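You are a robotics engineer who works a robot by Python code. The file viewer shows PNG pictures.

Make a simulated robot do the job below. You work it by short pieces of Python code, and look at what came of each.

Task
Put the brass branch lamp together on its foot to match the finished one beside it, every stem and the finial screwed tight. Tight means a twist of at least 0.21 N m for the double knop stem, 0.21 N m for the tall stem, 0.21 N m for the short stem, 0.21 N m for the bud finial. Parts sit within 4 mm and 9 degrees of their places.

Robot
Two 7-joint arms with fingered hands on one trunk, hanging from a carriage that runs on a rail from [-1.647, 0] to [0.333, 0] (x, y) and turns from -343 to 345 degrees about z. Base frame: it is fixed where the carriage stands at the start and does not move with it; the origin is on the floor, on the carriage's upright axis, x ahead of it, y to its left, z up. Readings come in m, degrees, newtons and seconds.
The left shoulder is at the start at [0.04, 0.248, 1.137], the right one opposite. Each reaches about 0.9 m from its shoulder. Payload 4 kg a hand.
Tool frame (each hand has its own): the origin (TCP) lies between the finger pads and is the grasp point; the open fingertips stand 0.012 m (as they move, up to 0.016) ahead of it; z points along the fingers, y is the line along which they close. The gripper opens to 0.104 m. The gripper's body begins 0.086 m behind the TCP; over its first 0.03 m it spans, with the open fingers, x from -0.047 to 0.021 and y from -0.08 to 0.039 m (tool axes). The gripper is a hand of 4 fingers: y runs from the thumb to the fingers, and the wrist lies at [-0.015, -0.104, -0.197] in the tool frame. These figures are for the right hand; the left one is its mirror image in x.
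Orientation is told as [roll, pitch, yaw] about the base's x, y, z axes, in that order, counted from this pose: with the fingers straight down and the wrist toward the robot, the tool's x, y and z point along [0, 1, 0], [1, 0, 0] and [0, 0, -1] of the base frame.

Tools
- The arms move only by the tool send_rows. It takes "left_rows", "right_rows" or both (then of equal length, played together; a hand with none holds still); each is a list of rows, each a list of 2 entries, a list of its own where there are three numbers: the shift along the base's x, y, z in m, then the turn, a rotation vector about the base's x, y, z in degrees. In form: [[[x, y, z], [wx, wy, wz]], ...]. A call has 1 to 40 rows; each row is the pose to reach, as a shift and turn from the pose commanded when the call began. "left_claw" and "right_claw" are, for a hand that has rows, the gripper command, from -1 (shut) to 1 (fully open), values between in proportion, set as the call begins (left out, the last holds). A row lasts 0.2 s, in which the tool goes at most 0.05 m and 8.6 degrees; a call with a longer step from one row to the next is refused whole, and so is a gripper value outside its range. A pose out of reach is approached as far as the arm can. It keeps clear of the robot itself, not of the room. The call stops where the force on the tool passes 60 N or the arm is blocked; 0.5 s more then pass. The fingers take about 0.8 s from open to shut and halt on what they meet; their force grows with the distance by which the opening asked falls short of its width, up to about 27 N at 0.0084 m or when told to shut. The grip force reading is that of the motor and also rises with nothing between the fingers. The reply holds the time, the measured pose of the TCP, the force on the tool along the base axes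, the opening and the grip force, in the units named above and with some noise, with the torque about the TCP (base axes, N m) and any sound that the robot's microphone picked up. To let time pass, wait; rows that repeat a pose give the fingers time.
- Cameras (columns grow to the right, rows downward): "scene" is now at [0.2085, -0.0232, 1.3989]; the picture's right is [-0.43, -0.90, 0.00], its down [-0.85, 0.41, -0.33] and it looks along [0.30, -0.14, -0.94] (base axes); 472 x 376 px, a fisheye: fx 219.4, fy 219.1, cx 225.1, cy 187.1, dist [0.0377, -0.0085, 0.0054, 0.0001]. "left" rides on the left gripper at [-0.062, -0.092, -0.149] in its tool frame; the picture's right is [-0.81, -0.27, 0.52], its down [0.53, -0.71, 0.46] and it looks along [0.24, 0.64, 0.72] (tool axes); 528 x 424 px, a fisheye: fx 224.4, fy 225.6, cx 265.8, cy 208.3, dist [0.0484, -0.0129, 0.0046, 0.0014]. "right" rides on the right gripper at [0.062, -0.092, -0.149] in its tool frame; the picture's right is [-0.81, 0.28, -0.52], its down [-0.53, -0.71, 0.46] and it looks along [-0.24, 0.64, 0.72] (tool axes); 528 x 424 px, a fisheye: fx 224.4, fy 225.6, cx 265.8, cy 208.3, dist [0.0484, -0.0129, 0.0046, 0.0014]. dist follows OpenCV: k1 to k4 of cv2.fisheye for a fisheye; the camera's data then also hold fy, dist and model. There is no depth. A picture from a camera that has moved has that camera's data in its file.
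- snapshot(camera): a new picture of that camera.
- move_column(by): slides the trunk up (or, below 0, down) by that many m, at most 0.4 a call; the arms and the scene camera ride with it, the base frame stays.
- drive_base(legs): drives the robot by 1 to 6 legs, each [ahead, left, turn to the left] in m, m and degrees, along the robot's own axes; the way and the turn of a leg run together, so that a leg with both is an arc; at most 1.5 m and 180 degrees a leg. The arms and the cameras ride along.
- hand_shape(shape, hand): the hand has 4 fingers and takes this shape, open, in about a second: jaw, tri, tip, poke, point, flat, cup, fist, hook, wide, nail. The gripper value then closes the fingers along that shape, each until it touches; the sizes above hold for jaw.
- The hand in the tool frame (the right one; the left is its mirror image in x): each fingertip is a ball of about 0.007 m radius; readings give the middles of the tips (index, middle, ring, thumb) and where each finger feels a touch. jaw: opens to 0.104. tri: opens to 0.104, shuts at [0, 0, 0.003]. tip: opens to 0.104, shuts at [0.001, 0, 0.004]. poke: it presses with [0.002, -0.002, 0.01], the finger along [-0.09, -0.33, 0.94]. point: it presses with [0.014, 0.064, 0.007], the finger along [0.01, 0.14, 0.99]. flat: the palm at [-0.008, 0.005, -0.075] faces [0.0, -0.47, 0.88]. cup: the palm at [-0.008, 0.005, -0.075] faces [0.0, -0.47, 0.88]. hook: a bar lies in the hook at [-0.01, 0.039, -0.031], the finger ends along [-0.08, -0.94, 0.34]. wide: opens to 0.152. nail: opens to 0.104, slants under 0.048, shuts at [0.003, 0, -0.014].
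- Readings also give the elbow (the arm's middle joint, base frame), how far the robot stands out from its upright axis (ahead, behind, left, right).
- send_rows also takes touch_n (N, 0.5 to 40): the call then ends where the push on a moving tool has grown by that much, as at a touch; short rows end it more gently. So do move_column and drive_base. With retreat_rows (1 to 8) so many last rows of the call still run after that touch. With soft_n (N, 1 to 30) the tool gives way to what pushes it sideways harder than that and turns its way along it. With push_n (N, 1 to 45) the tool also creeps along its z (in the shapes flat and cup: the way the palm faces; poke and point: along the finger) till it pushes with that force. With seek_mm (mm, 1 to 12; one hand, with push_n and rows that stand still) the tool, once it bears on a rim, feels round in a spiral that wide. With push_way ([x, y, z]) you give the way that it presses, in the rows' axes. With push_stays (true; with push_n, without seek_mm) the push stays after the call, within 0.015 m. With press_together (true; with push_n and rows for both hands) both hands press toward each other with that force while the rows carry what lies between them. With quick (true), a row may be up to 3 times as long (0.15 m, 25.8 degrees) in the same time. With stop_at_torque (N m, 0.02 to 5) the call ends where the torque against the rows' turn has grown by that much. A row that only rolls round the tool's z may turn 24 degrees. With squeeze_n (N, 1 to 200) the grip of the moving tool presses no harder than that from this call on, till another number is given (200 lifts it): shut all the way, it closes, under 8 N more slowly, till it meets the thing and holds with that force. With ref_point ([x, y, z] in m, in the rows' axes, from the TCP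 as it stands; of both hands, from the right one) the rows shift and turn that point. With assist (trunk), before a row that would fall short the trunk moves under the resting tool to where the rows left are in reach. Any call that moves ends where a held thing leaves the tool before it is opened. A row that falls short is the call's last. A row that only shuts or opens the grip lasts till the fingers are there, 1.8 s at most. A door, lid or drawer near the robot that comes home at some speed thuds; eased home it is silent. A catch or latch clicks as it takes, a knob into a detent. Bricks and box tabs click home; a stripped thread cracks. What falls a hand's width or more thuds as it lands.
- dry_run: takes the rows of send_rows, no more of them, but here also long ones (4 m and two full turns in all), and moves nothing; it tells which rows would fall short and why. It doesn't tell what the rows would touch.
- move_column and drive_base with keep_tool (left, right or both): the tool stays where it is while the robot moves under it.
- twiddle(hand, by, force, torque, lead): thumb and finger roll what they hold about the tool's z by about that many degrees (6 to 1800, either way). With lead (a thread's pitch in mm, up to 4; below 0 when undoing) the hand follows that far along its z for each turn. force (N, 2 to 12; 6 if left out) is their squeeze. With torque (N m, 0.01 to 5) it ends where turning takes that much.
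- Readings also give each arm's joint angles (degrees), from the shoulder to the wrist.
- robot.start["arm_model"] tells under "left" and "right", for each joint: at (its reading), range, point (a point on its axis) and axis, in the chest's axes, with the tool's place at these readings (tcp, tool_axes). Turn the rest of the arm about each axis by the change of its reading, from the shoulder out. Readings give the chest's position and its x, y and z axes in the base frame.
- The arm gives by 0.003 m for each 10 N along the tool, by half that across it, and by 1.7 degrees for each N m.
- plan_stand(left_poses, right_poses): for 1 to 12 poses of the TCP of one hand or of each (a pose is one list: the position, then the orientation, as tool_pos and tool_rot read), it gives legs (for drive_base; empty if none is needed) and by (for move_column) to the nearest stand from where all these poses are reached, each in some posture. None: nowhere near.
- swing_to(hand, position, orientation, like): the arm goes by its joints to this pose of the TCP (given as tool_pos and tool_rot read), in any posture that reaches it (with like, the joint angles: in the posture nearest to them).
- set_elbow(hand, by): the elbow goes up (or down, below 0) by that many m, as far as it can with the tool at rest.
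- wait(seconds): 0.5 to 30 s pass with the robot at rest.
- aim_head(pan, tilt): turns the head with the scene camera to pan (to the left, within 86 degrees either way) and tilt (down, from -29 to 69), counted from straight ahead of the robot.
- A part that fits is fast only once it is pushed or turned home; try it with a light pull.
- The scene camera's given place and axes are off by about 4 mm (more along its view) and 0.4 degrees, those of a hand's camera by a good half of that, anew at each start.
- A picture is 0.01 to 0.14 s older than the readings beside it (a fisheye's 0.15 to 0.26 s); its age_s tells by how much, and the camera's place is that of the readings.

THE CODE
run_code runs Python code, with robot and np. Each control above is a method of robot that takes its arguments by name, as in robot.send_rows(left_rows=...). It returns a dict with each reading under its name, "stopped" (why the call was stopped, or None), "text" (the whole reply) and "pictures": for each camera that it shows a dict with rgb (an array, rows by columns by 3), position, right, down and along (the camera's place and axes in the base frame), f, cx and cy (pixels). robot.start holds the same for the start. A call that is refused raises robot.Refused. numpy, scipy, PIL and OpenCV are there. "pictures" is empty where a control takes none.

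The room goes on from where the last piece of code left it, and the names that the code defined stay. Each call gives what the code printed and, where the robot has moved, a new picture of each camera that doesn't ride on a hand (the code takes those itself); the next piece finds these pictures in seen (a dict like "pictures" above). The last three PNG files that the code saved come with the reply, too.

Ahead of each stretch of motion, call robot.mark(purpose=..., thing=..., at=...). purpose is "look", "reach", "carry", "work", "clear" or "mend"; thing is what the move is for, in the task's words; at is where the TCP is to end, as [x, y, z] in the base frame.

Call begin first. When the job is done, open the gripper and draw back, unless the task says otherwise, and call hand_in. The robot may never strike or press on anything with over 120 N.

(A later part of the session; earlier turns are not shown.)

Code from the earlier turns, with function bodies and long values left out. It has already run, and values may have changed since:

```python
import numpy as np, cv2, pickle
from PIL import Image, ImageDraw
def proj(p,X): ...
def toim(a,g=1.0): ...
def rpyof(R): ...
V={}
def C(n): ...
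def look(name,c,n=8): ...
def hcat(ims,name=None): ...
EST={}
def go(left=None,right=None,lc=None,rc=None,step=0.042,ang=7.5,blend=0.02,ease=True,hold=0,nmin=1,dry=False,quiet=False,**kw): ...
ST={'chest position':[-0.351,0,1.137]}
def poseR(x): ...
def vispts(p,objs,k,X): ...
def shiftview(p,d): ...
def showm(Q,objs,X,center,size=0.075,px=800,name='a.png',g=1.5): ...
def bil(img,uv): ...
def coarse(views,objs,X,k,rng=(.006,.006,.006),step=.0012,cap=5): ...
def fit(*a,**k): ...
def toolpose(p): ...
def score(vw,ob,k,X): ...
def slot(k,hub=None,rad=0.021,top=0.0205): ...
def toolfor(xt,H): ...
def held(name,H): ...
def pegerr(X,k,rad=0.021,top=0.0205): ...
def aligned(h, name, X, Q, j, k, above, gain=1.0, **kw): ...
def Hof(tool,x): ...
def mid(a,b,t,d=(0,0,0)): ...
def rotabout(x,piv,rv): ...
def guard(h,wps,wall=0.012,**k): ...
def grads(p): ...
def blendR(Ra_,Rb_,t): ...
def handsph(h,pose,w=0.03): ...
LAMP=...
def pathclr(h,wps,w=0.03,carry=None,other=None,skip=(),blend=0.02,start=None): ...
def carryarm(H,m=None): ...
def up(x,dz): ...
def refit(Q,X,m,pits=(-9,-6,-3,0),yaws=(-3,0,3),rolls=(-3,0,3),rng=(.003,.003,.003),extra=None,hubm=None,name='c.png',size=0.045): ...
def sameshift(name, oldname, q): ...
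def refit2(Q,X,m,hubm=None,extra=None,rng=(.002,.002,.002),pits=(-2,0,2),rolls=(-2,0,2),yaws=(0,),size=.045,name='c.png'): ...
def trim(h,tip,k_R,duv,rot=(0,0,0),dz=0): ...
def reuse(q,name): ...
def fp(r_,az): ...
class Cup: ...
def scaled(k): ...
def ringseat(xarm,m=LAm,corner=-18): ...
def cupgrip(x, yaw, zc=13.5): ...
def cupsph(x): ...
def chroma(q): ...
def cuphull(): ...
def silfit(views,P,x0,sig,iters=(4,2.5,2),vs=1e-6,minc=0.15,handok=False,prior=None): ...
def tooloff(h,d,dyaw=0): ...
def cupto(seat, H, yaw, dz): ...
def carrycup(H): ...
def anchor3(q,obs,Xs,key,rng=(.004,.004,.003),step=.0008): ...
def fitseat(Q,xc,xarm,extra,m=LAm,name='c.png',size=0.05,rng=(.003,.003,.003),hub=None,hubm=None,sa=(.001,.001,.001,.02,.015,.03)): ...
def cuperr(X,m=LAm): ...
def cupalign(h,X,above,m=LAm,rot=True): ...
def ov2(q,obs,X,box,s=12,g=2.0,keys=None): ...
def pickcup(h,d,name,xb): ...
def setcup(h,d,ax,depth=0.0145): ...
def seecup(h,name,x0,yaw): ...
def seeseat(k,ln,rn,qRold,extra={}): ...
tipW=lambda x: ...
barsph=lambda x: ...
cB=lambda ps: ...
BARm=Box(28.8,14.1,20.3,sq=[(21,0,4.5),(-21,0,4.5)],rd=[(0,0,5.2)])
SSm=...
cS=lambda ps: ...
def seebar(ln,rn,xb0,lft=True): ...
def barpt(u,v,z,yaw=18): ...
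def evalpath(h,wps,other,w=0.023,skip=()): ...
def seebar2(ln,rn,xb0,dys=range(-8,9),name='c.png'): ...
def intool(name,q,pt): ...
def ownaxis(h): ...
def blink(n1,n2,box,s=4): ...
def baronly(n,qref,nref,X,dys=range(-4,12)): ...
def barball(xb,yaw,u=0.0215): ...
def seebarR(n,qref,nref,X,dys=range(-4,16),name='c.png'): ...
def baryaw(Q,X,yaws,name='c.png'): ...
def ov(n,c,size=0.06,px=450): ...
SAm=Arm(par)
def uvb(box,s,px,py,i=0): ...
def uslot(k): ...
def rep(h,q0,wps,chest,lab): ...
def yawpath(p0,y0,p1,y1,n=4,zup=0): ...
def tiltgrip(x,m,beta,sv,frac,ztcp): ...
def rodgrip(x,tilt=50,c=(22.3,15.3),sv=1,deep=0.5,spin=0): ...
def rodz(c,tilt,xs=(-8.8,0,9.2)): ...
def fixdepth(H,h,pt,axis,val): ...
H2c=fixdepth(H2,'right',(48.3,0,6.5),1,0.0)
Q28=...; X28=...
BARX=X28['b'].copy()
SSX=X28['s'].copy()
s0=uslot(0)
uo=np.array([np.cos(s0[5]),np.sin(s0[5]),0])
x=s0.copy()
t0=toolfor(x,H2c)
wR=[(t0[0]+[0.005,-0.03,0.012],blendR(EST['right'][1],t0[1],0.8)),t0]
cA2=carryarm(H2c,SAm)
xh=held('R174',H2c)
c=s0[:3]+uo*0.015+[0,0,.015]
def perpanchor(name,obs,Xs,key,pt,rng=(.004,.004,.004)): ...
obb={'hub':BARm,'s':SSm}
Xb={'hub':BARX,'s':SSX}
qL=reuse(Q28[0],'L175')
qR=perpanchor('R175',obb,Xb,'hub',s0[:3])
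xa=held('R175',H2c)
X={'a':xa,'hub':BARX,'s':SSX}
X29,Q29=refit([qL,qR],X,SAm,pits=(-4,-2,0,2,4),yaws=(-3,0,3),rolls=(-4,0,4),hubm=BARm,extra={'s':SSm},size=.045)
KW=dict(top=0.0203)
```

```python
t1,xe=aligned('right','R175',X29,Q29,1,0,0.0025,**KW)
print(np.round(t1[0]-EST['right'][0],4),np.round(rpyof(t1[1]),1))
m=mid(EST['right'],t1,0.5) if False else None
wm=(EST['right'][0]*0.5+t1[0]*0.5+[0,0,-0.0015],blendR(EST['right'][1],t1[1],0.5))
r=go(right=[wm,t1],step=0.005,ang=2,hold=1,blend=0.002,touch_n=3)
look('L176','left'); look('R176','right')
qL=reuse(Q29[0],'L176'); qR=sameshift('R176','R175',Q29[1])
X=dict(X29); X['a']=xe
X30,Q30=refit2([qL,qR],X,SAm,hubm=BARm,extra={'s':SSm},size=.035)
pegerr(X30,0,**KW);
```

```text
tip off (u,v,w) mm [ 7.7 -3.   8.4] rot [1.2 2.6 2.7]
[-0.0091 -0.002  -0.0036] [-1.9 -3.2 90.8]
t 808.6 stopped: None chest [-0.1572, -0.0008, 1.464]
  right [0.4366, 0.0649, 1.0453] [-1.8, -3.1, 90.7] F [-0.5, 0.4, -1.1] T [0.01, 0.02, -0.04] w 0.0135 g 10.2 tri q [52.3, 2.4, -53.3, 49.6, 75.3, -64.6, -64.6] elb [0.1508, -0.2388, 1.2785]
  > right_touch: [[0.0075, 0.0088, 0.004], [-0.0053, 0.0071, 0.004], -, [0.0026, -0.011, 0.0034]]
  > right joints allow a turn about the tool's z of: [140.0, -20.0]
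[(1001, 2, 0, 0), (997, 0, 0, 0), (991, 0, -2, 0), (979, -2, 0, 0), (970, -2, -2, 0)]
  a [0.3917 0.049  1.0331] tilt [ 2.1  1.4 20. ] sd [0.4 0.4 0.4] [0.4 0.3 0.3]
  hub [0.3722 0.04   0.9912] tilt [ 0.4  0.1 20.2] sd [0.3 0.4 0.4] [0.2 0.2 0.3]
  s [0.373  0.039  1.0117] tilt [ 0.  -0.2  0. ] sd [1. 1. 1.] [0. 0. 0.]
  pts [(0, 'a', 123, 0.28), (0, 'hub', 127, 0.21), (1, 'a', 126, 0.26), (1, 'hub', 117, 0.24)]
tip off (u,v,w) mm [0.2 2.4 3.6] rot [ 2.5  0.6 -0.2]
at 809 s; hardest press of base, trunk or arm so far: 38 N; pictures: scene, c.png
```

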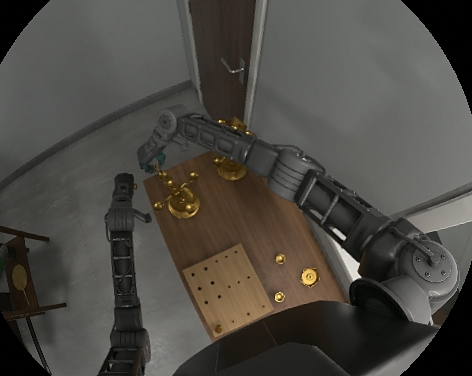

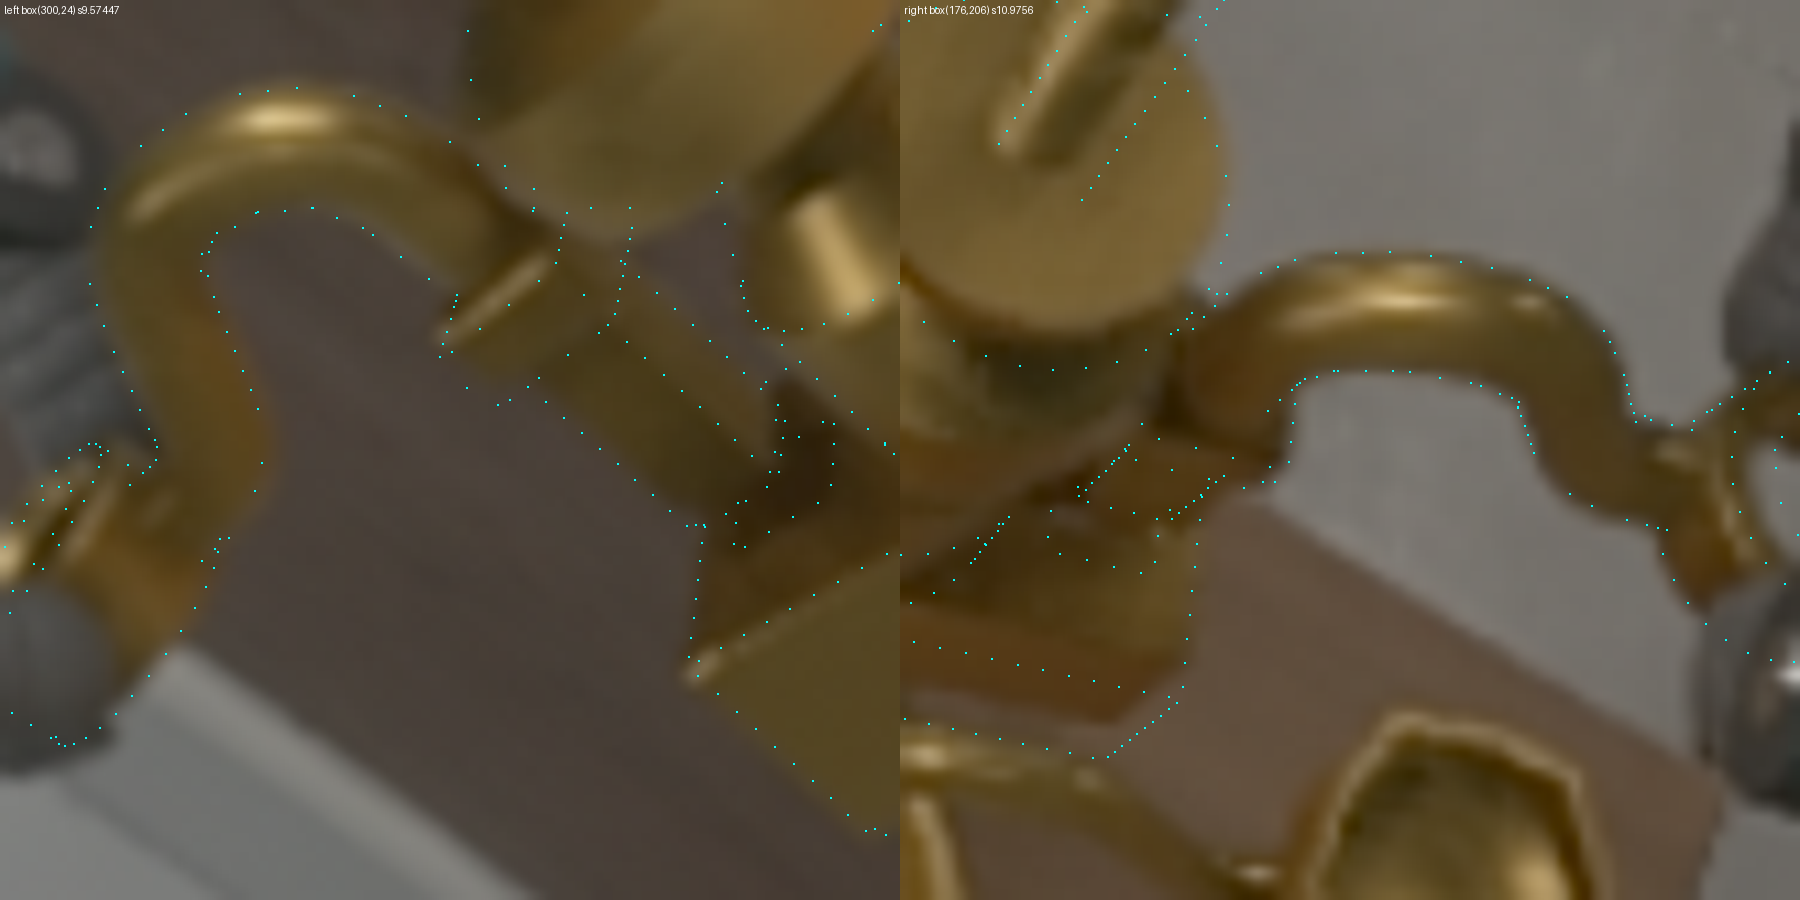

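```python
Xb={'hub':X29['hub'],'s':X29['s']}
def perpanchor2(name,obs,Xs,keys,pt,rng=.005,step=.0004,base=None):
    # search only across the line of sight, scoring several objects together
    q0=C(name) if base is None else base; u=pt-q0['position']; u/=np.linalg.norm(u); e1=np.cross(u,[0,0,1]); e1/=np.linalg.norm(e1); e2=np.cross(u,e1)
    g=np.arange(-rng,rng+1e-9,step); D=(g[:,None,None]*e1+g[None,:,None]*e2).reshape(-1,3); sc=np.zeros(len(D)); X={k:np.array(list(v)+[0]*(6-len(v)),float) for k,v in Xs.items()}
    grads(q0)
    for k in keys:
        P,Tn=vispts(q0,obs,k,X); R=poseR(X[k]); Wp=P@R.T+X[k][:3]; t=proj(q0,Wp+Tn@R.T*.0005)-proj(q0,Wp); t/=np.linalg.norm(t,axis=1)[:,None]+1e-9
        G=bil(q0['G'],proj(q0,Wp[None]-D[:,None])); gn=np.linalg.norm(G[...,:3]*t[:,1,None]-G[...,3:]*t[:,0,None],axis=-1); gt=np.linalg.norm(G[...,:3]*t[:,0,None]+G[...,3:]*t[:,1,None],axis=-1)
        sc+=np.clip(gn-gt,0,5).sum(1)
    d=D[sc.argmax()]; q=shiftview(q0,np.r_[d,0,0,0]); print(name,'shift',np.round((q['position']-C(name)['position'])*1e3,1),'score %.0f'%sc.max()); return q
qR=perpanchor2('R176',obb,Xb,('hub','s'),s0[:3])
print('R175 shift',np.round((Q29[1]['position']-C('R175')['position'])*1e3,1))
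H2d=Hof((toolpose(V['R175'])[0]+Q29[1]['position']-C('R175')['position'],toolpose(V['R175'])[1]),X29['a'])
xa=held('R176',H2d); xa[:3]+=qR['position']-C('R176')['position']
X=dict(X29); X['a']=xa; pegerr(X,0,**KW)
X30,Q30=refit2([qL,qR],X,SAm,hubm=BARm,extra={'s':SSm},size=.04)
pegerr(X30,0,**KW);
```

```text
R176 shift [ 3.  -3.6 -1.3] score 675
R175 shift [ 1.8 -1.5  0.8]
tip off (u,v,w) mm [0.9 0.  0.4] rot [-0.1  0.  -0.3]
[(1029, 2, 0, 0), (1025, 2, 2, 0), (1005, 0, 0, 0), (1000, 0, -2, 0), (986, 0, 2, 0)]
  a [0.3929 0.0473 1.0317] tilt [ 3.4  1.2 19.2] sd [0.4 0.4 0.4] [0.4 0.3 0.3]
  hub [0.3723 0.0402 0.991 ] tilt [ 0.4  0.  20.6] sd [0.3 0.4 0.4] [0.2 0.2 0.2]
  s [0.373  0.039  1.0117] tilt [ 0.  -0.2  0. ] sd [1. 1. 1.] [0. 0. 0.]
  pts [(0, 'a', 116, 0.37), (0, 'hub', 130, 0.22), (1, 'a', 125, 0.27), (1, 'hub', 145, 0.21)]
tip off (u,v,w) mm [0.8 0.5 2.4] rot [ 3.6 -0.  -1.3]
at 809 s; hardest press of base, trunk or arm so far: 38 N; pictures: c.png
```

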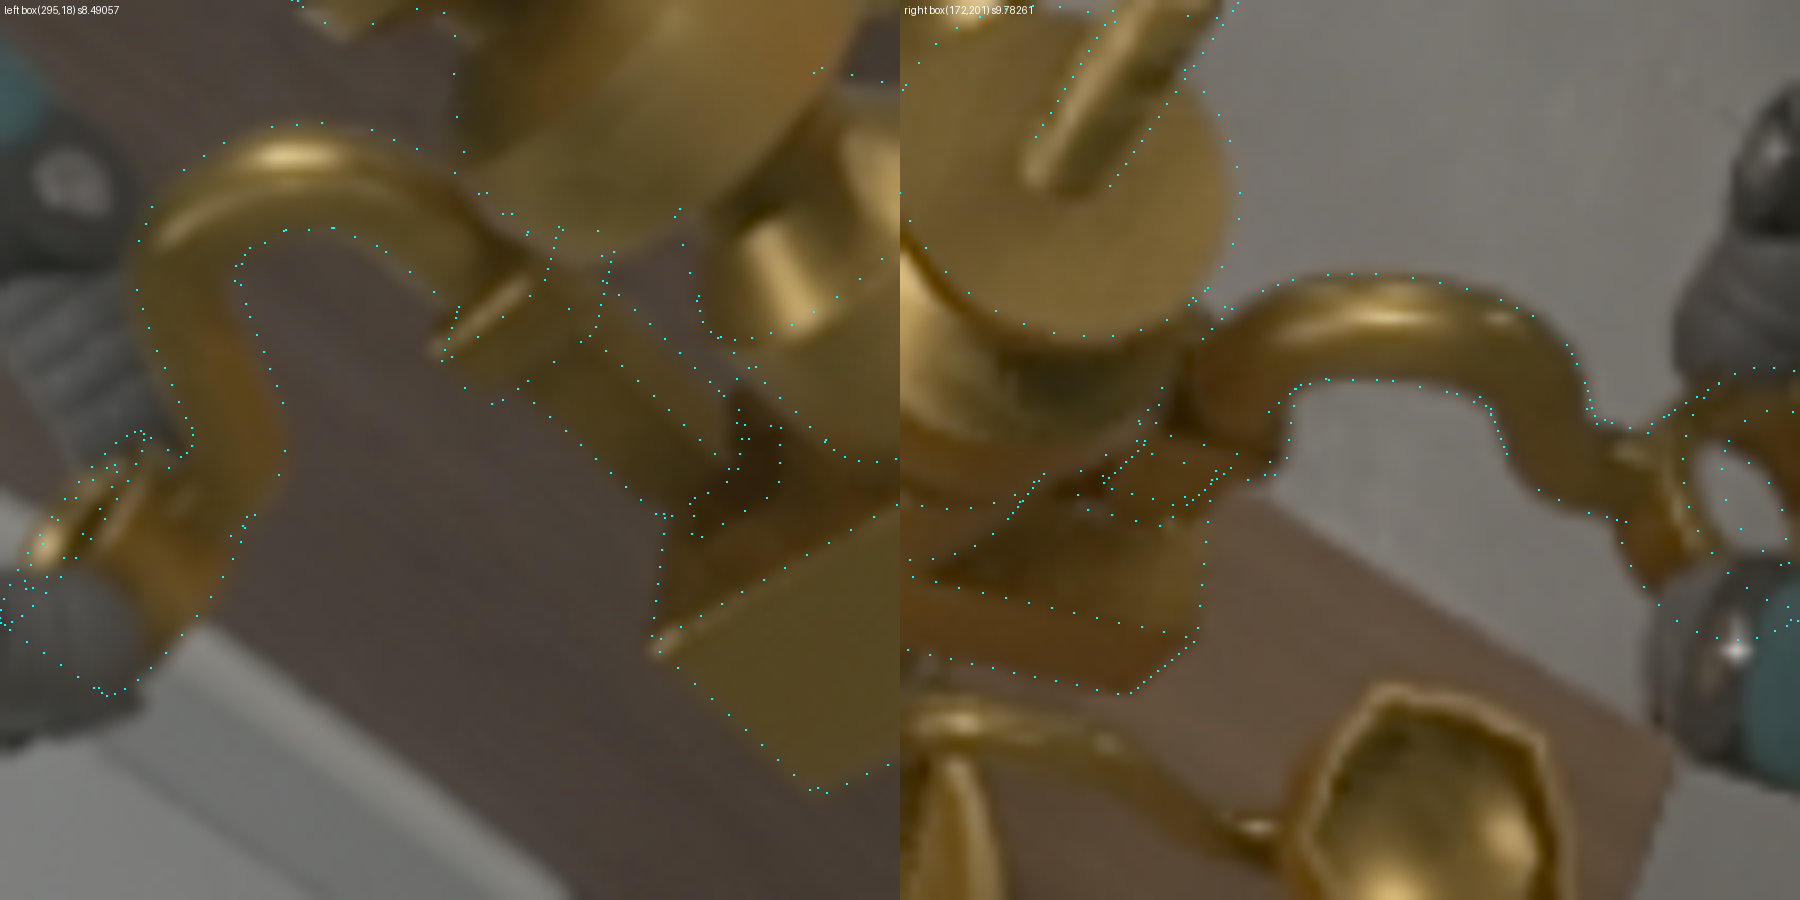

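```python
def cropuv(n,box,s=7,g=1.5): return toim(C(n)['rgb'],g).crop(box).resize(((box[2]-box[0])*s,(box[3]-box[1])*s),Image.BICUBIC)
box=(185,215,285,275)
a=cropuv('R175',box,9); b=cropuv('R176',box,9)
A=np.array(a.convert('L')); B=np.array(b.convert('L')); bl=Image.fromarray(np.dstack([A,B,B]))
box2=(320,45,410,115)
l=cropuv('L176',box2,10,2.2)
im=Image.new('RGB',(1800,1240)); im.paste(a,(0,0)); im.paste(b,(900,0)); im.paste(bl,(0,540)); im.paste(l,(900,540)); im.save('b.png')
```

```text
at 809 s; hardest press of base, trunk or arm so far: 38 N; pictures: b.png
```

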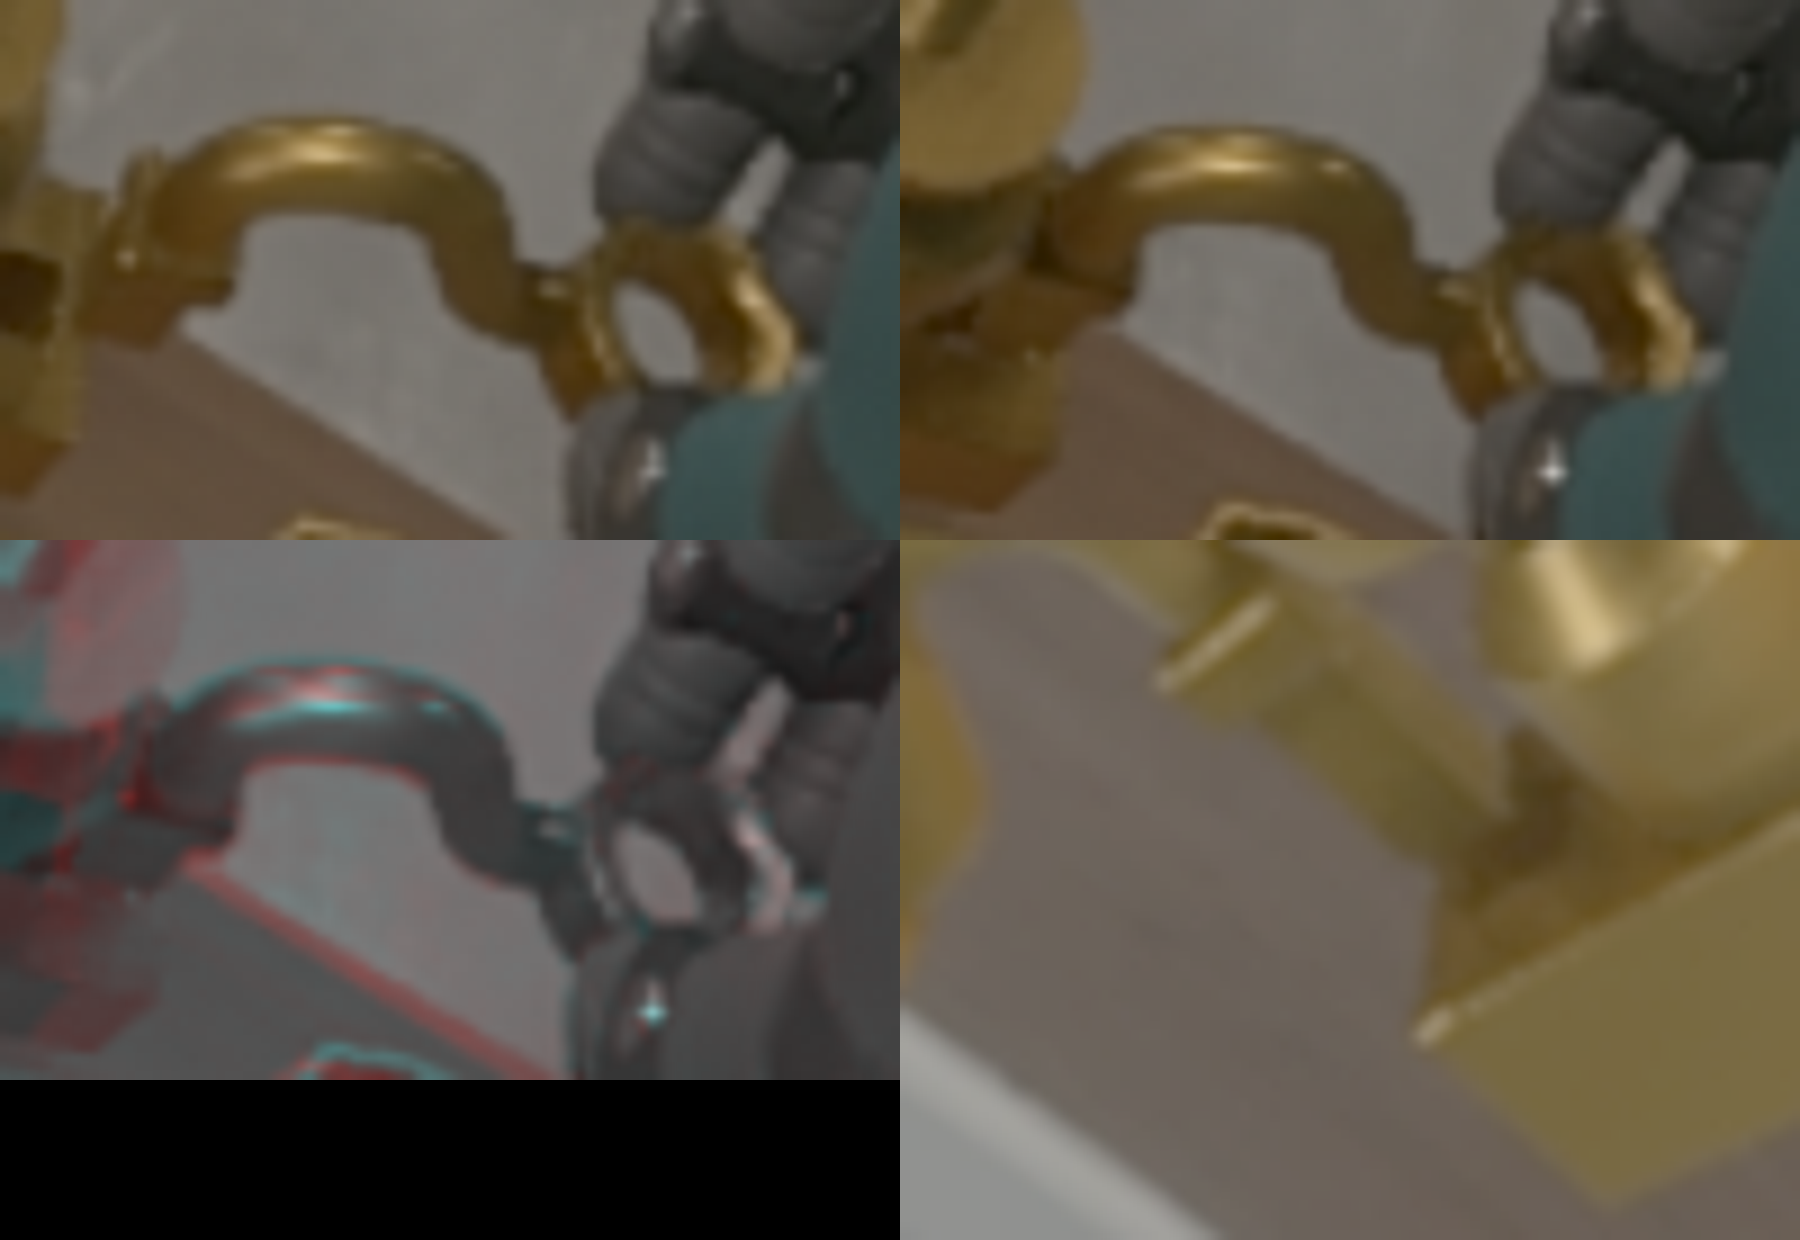

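```python
outs=[]
for dv in (-.001,0,.001):
  for r_ in (-3,0,2):
    for y_ in (-2,1):
        X=dict(X30); xa=X30['a'].copy(); xa[:3]+=poseR(s0)@[0,dv,0]; X['a']=rotabout(xa,(48,0,6),[r_,0,y_])
        ob_={'a':SAm,'hub':BARm,'s':SSm}
        X=coarse(Q30,ob_,X,'a',rng=(.0012,.0012,.0012),step=.0006)
        Xf,Qf=fit(Q30,ob_,X,{'a':[.001,.001,.001,.03,.03,.03],'hub':[.0003,.0003,.0003,.003,.003,.01],'s':[1e-4]*3},ws=(1.5,1.0),vs=(.0004,.05),use={(j,k) for j in range(2) for k in('a','hub')},verbose=False)
        print('%.0f'%score(Qf,ob_,'a',Xf),end=' '); pegerr(Xf,0,**KW); outs.append((score(Qf,ob_,'a',Xf),Xf,Qf))
outs.sort(key=lambda t:-t[0]); X31,Q31=outs[0][1:]
showm(Q31,ob_,X31,s0[:3]+[0,0,.012],size=.025,px=900,name='c.png',g=2.0)
```

```text
1019 tip off (u,v,w) mm [ 1.6 -0.9  2.8] rot [ 0.8  0.5 -3.3]
1020 tip off (u,v,w) mm [ 1.  -1.6  2.4] rot [ 0.6 -0.4 -0.3]
1049 tip off (u,v,w) mm [0.9 0.9 2.6] rot [ 3.9  0.1 -2. ]
1063 tip off (u,v,w) mm [0.9 0.3 2.6] rot [ 3.4  0.  -1.5]
1047 tip off (u,v,w) mm [0.7 1.3 2.7] rot [ 4.8  0.1 -2. ]
1056 tip off (u,v,w) mm [0.9 0.9 2.6] rot [ 4.8  0.3 -1.3]
1029 tip off (u,v,w) mm [ 1.6 -0.9  2.5] rot [ 0.7  0.1 -3.3]
1044 tip off (u,v,w) mm [ 1.6 -0.9  2.6] rot [ 1.   0.1 -0.9]
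1049 tip off (u,v,w) mm [0.9 0.7 2.7] rot [ 3.7  0.1 -2.1]
1043 tip off (u,v,w) mm [0.7 0.7 2.6] rot [ 4.   0.1 -1. ]
1034 tip off (u,v,w) mm [0.6 1.6 2.6] rot [ 5.   0.1 -2. ]
1056 tip off (u,v,w) mm [0.8 1.1 2.5] rot [ 4.6  0.2 -0.9]
926 tip off (u,v,w) mm [0.4 0.9 2.9] rot [ 1.4  0.2 -3.3]
1025 tip off (u,v,w) mm [ 1.  -1.6  2.4] rot [ 0.6 -0.4 -0.2]
972 tip off (u,v,w) mm [1.  1.4 2.2] rot [ 3.5 -0.3 -2.9]
1087 tip off (u,v,w) mm [1.  0.7 2.5] rot [ 3.8  0.2 -1. ]
991 tip off (u,v,w) mm [0.8 2.6 2.8] rot [ 5.9  0.4 -3.1]
1036 tip off (u,v,w) mm [0.7 1.2 2.5] rot [ 4.7  0.1 -1.1]
at 809 s; hardest press of base, trunk or arm so far: 38 N; pictures: c.png
```

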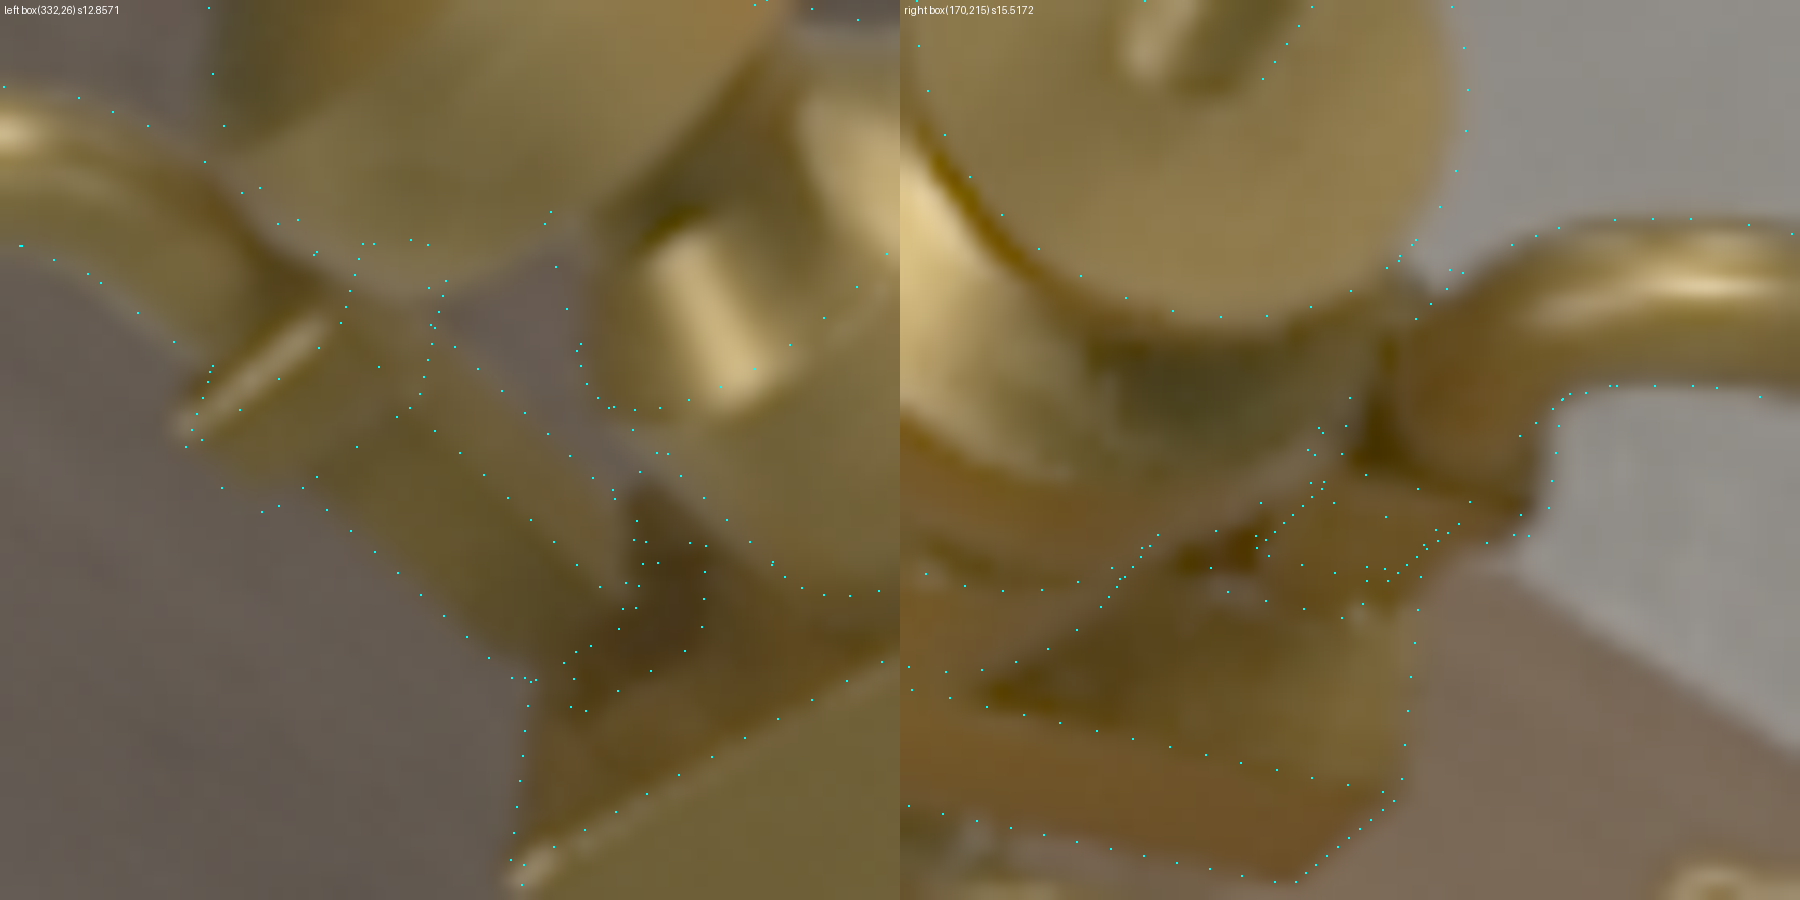

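```python
tip,s,Rs,Ra=pegerr(X31,0,**KW)
tipE=tip-(Q31[1]['position']-C('R176')['position'])+(EST['right'][0]-toolpose(V['R176'])[0])
print(np.round(EST['right'][0]-toolpose(V['R176'])[0],4))
robot.mark(purpose='carry',thing='short arm into the far socket',at=[float(v) for v in EST['right'][0]+[0,0,-0.02]])
w=trim('right',tipE,Rs,(-0.9,0.0),rot=(-1,1.5,1),dz=-0.008)
r=go(right=w,step=0.003,ang=2,hold=1,blend=0.001,touch_n=2)
look('L177','left'); look('R177','right')
c=s0[:3]+uo*0.012+[0,0,.012]
hcat([ov('L177',c,0.04,900),ov('R177',c,0.04,900)],'b.png')
```

```text
tip off (u,v,w) mm [1.  0.7 2.5] rot [ 3.8  0.2 -1. ]
[ 0.0004 -0.0013  0.0005]
t 811.0 stopped: stopped in row 6 (right hand): the force on the tool changed by as much as was asked; the commanded pose now lies on the row's line, as far along as the tool got chest [-0.157, -0.0008, 1.464]
  right [0.4373, 0.0648, 1.0381] [-0.8, -1.7, 92.0] F [-0.5, -0.3, 0.0] T [0.01, 0.0, -0.02] w 0.0135 g 10.1 tri q [53.6, 0.0, -53.6, 44.6, 75.5, -65.7, -67.1] elb [0.1552, -0.2239, 1.2855]
  > right_touch: [[0.0072, 0.0089, 0.004], [-0.0053, 0.0068, 0.0043], -, [0.0027, -0.0098, 0.0036]]
  > right joints allow a turn about the tool's z of: [140.0, -10.0]
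  > stopped in row 6 (right hand): the force on the tool changed by as much as was asked; the commanded pose now lies on the row's line, as far along as the tool got
at 811 s; hardest press of base, trunk or arm so far: 38 N; pictures: scene, b.png
```

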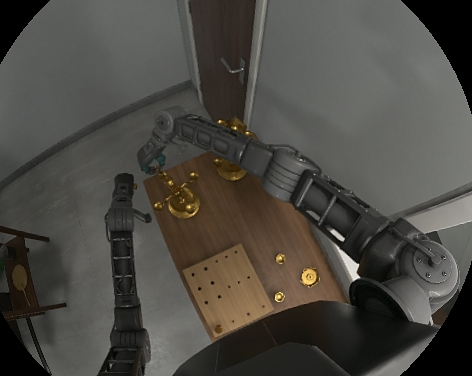

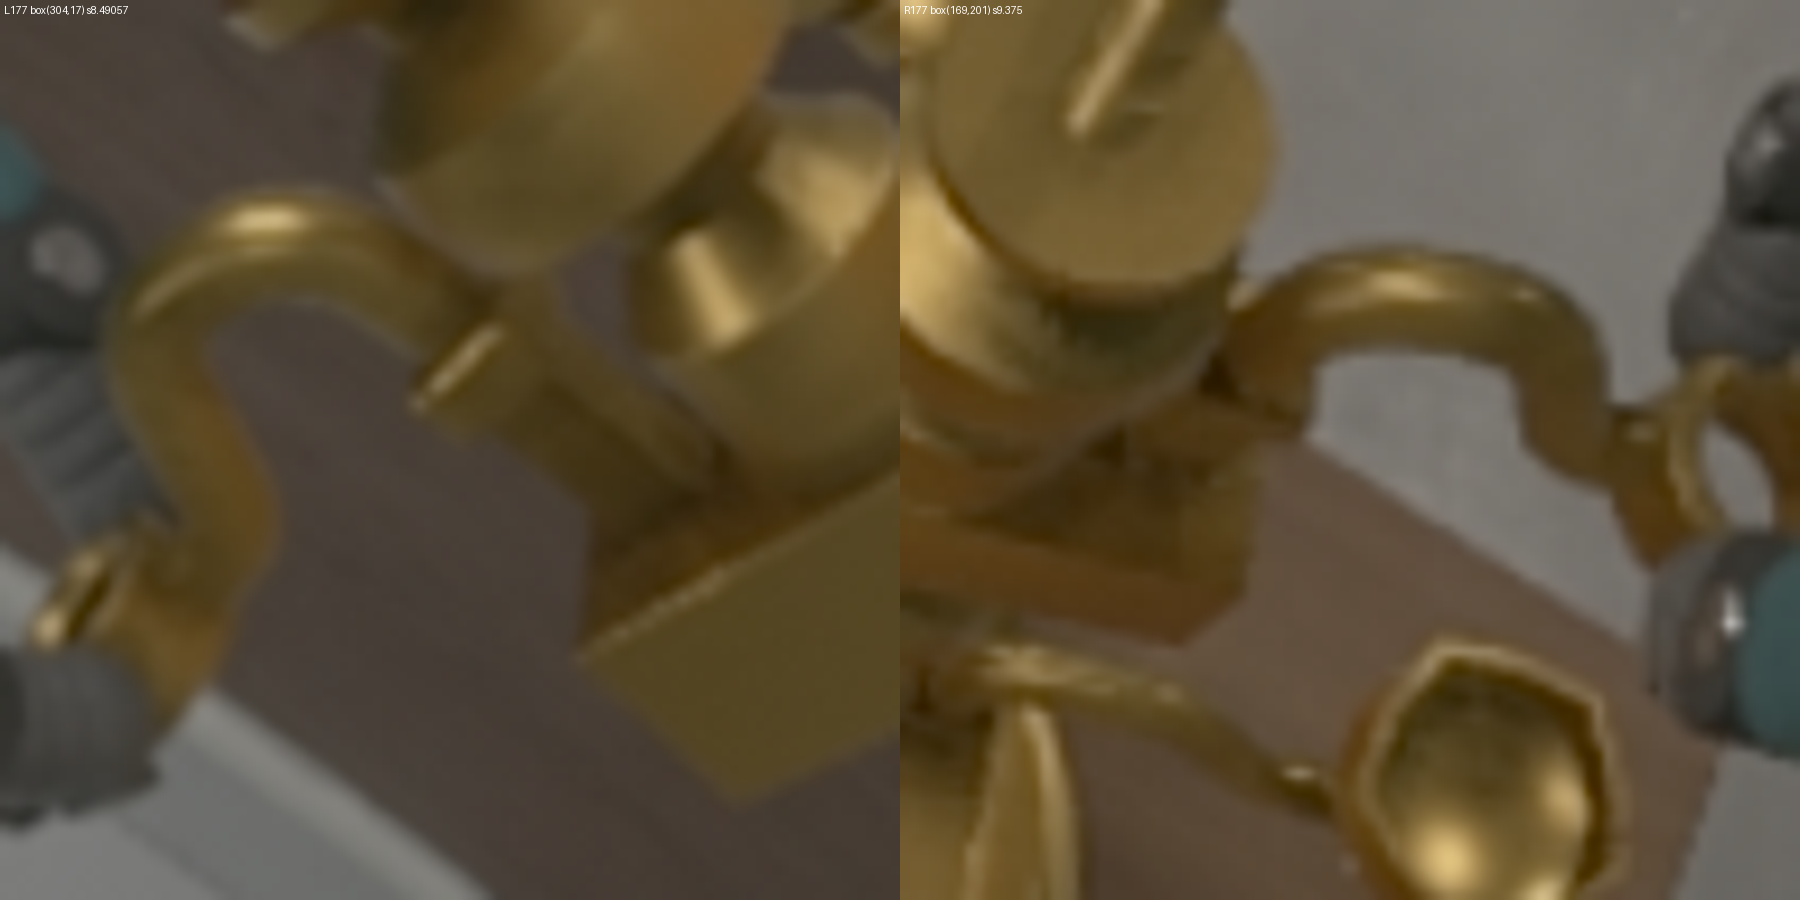

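```python
def armfit(ln,rn,qLbase,Xprev,xa,k,m=SAm,pits=(0,3,6),rolls=(-3,0,3),yaws=(-2,1),size=.035,lanchor=False,ranchor=True,qRbase=None):
    Xb={'hub':Xprev['hub'],'s':Xprev['s']}; sk=slot(k,Xprev['hub'],0.021,0.0203)
    qL=perpanchor2(ln,obb,Xb,('hub','s'),sk[:3]) if lanchor else reuse(qLbase,ln)
    qR=perpanchor2(rn,obb,Xb,('hub','s'),sk[:3]) if ranchor else reuse(qRbase,rn)
    ob_={'a':m,'hub':BARm,'s':SSm}; outs=[]
    for p_ in pits:
      for r_ in rolls:
        for y_ in yaws:
            X=dict(Xprev); X['a']=rotabout(xa,(24,0,6),[r_,p_,y_]); X=coarse([qL,qR],ob_,X,'a',rng=(.003,.003,.003),step=.001)
            outs.append((score([qL,qR],ob_,'a',X),X))
    outs.sort(key=lambda t:-t[0]); o2=[]
    for sc,X in outs[:6]:
        Xf,Qf=fit([qL,qR],ob_,X,{'a':[.001,.001,.001,.03,.03,.03],'hub':[.0003,.0003,.0003,.003,.003,.01],'s':[1e-4]*3},ws=(1.5,1.0),vs=(.0005,.05),use={(j,kk) for j in range(2) for kk in('a','hub')},verbose=False)
        sc=score(Qf,ob_,'a',Xf); print('%.0f'%sc,end=' '); pegerr(Xf,k,**KW); o2.append((sc,Xf,Qf))
    o2.sort(key=lambda t:-t[0]); X,Q=o2[0][1:]; xa_=X['a']
    showm(Q,ob_,X,xa_[:3]+poseR(xa_)@[0.012,0,-0.005],size=size,px=900,name='c.png',g=1.8); return X,Q
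xa=X31['a'].copy(); xa[2]-=0.003
X32,Q32=armfit('L177','R177',Q31[0],X31,xa,0)
```

```text
R177 shift [ 2.2 -2.4 -1. ] score 673
987 tip off (u,v,w) mm [-1.6  1.3 -1.1] rot [ 3.2  6.3 -0.1]
981 tip off (u,v,w) mm [-1.3  0.7 -1.1] rot [2.3 6.3 0.1]
985 tip off (u,v,w) mm [-1.6  0.6 -0.9] rot [ 1.5  7.  -2.2]
979 tip off (u,v,w) mm [-1.5  1.2 -0.7] rot [ 3.1  6.7 -2.5]
1008 tip off (u,v,w) mm [-1.8  2.3 -0.8] rot [ 6.   6.5 -0.6]
965 tip off (u,v,w) mm [-0.5 -0.3 -1.9] rot [0.6 4.4 0.6]
at 811 s; hardest press of base, trunk or arm so far: 38 N; pictures: c.png
```

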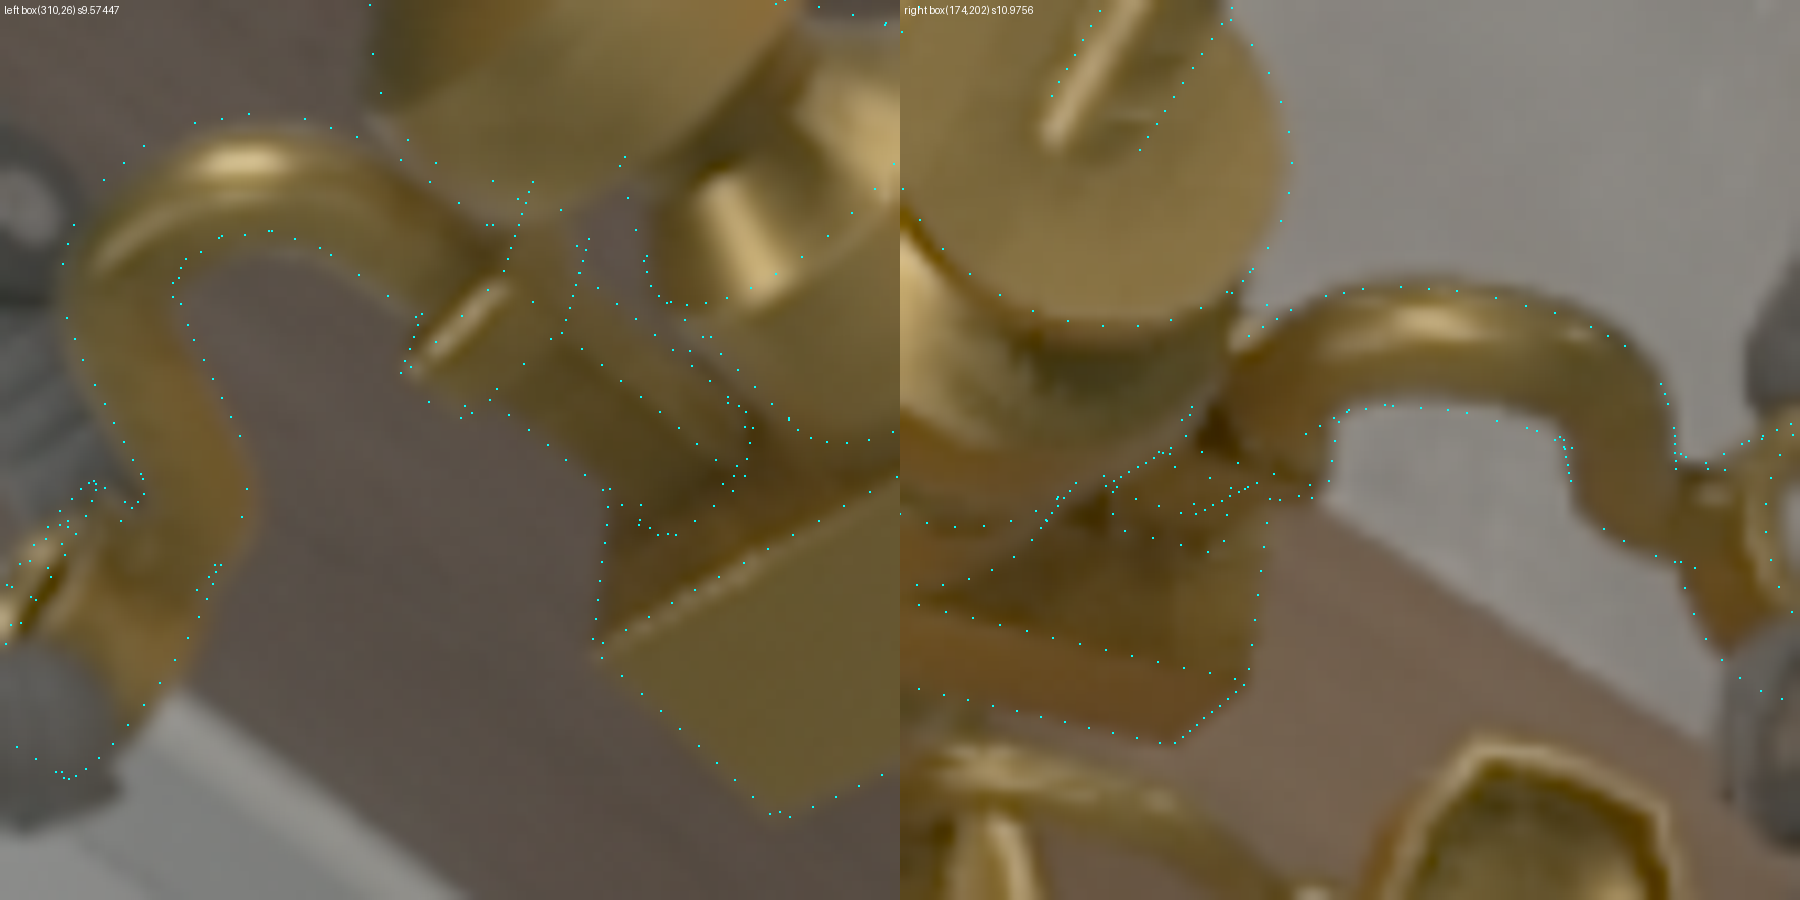

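```python
def rect(q,sk,w=0.0,half=0.012,px=560,lo=None,hi=None,marks=True):
    Rs=poseR(sk); g=np.linspace(-half,half,px); U,Vv=np.meshgrid(g,-g); P=sk[:3]+U[...,None]*Rs[:,0]+Vv[...,None]*Rs[:,1]+w*Rs[:,2]
    uv=proj(q,P.reshape(-1,3)).reshape(px,px,2).astype(np.float32); im=cv2.remap(np.array(q['rgb'],np.float32),uv[...,0],uv[...,1],cv2.INTER_CUBIC)
    lo=np.percentile(im,0.5) if lo is None else lo; hi=np.percentile(im,97) if hi is None else hi
    im=Image.fromarray(np.uint8(np.clip((im-lo)/(hi-lo),0,1)**0.85*255)); d=ImageDraw.Draw(im); k=px/2/half
    if marks:
        for a in(-1,1):
            for b in(-1,1):
                x,y=px/2+a*.0045*k,px/2+b*.0045*k; d.line([x,y,x-a*14,y],fill=(0,255,255)); d.line([x,y,x,y-b*14],fill=(0,255,255))
    return im
sk=slot(0,X31['hub'],0.021,0.0203)
ims=[rect(q,slot(0,X['hub'],0.021,0.0203)) for q,X in((Q29[1],X29),(Q31[1],X31),(Q32[1],X32))]+[rect(q,slot(0,X['hub'],0.021,0.0203)) for q,X in((Q29[0],X29),(Q31[0],X31),(Q32[0],X32))]
im=Image.new('RGB',(1680,1120))
for i,a in enumerate(ims): im.paste(a,(560*(i%3),560*(i//3)))
im.save('b.png')
for q in Q32: print(np.round(poseR(sk).T@(q['position']-sk[:3])*1e3))
```

```text
[-73. 128.  74.]
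[-44. -75. 175.]
at 811 s; hardest press of base, trunk or arm so far: 38 N; pictures: b.png
```

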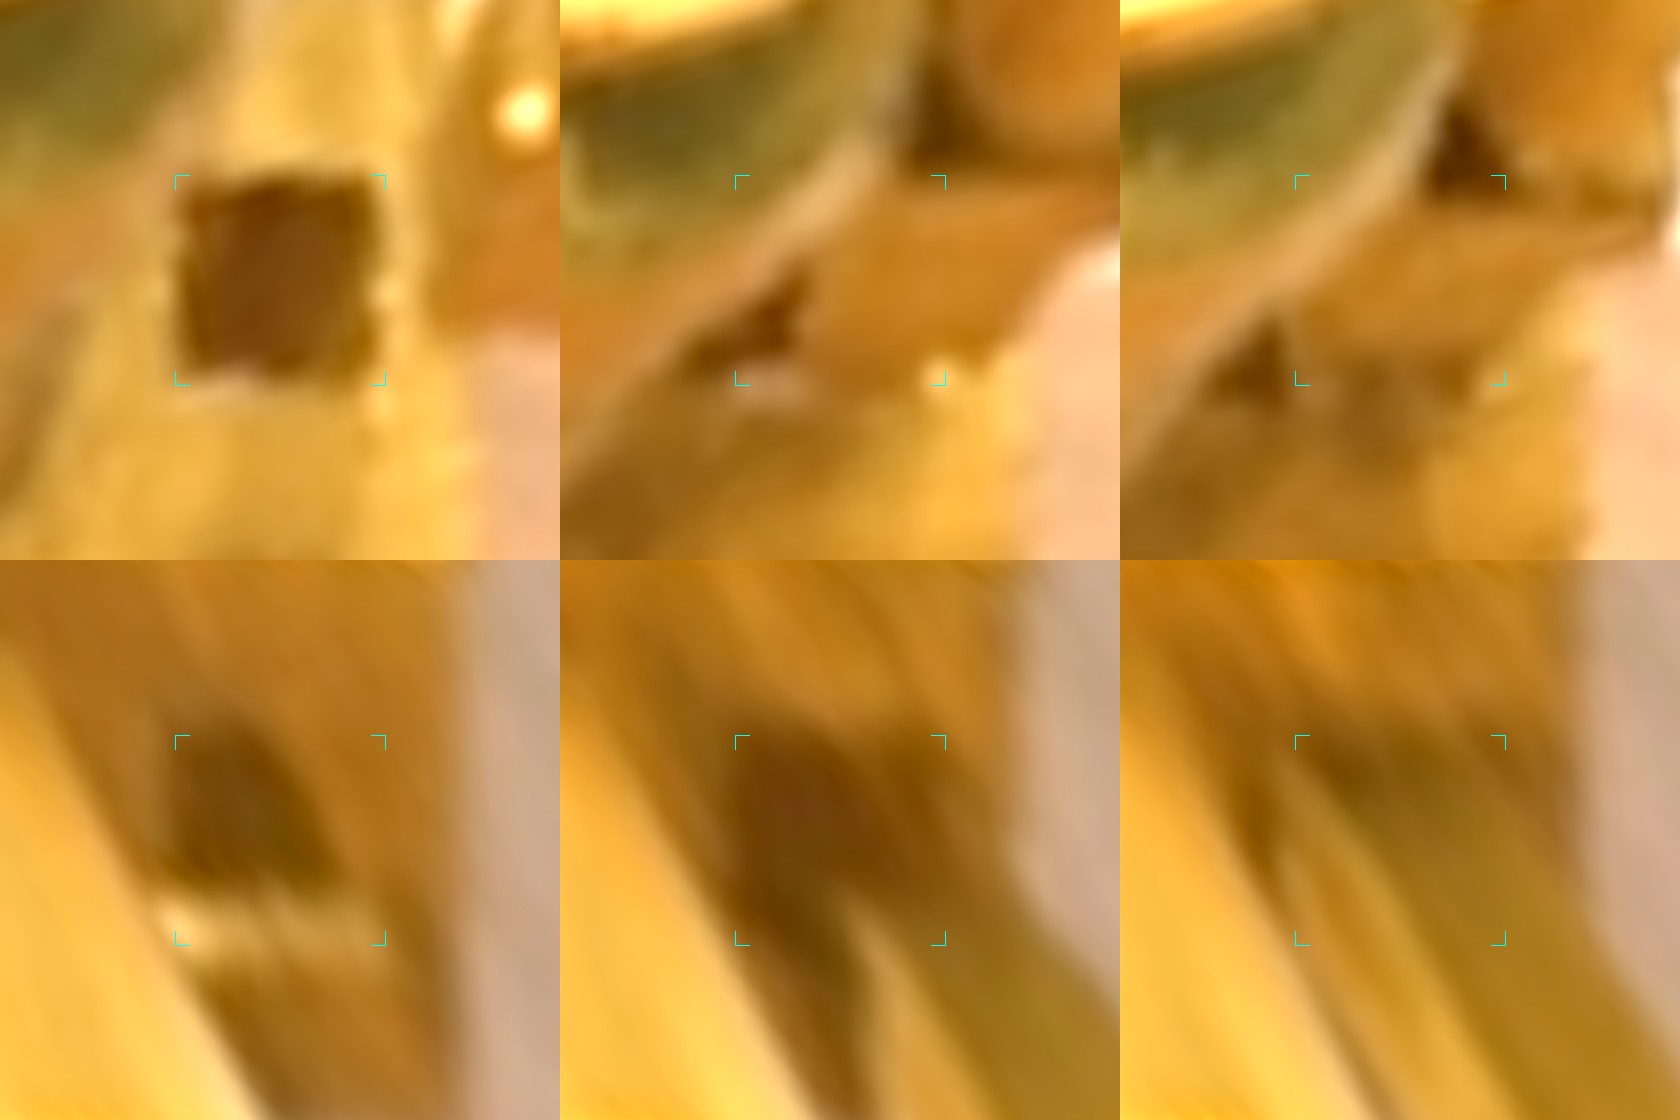

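```python
tip,s,Rs,Ra=pegerr(X32,0,**KW)
tipE=tip-(Q32[1]['position']-C('R177')['position'])+(EST['right'][0]-toolpose(V['R177'])[0])
print(np.round(EST['right'][0]-toolpose(V['R177'])[0],4), np.round(EST['right'][0]-tipE,4))
w=trim('right',tipE,Rs,(0.9,-0.7),rot=(-2,-4,0.5),dz=-0.007)
r=go(right=w,step=0.002,ang=1.5,hold=1,blend=0.001,touch_n=2)
look('L178','left'); look('R178','right')
hcat([ov('L178',c,0.04,900),ov('R178',c,0.04,900)],'b.png')
```

```text
tip off (u,v,w) mm [-1.8  2.3 -0.8] rot [ 6.   6.5 -0.6]
[ 0.0005 -0.0006  0.0001] [0.0493 0.0136 0.0266]
t 813.8 stopped: None chest [-0.1573, -0.0009, 1.464]
  right [0.4356, 0.0661, 1.0346] [-5.0, -1.0, 92.5] F [-0.3, 0.1, -1.7] T [0.01, 0.04, -0.03] w 0.0135 g 9.9 tri q [51.5, 2.3, -54.8, 50.6, 72.6, -62.8, -65.7] elb [0.1489, -0.235, 1.2752]
  > right_touch: [[0.0066, 0.0089, 0.004], [-0.0046, 0.0075, 0.0036], -, [0.0011, -0.0105, 0.0026]]
  > right joints allow a turn about the tool's z of: [130.0, -20.0]
at 814 s; hardest press of base, trunk or arm so far: 38 N; pictures: scene, b.png
```

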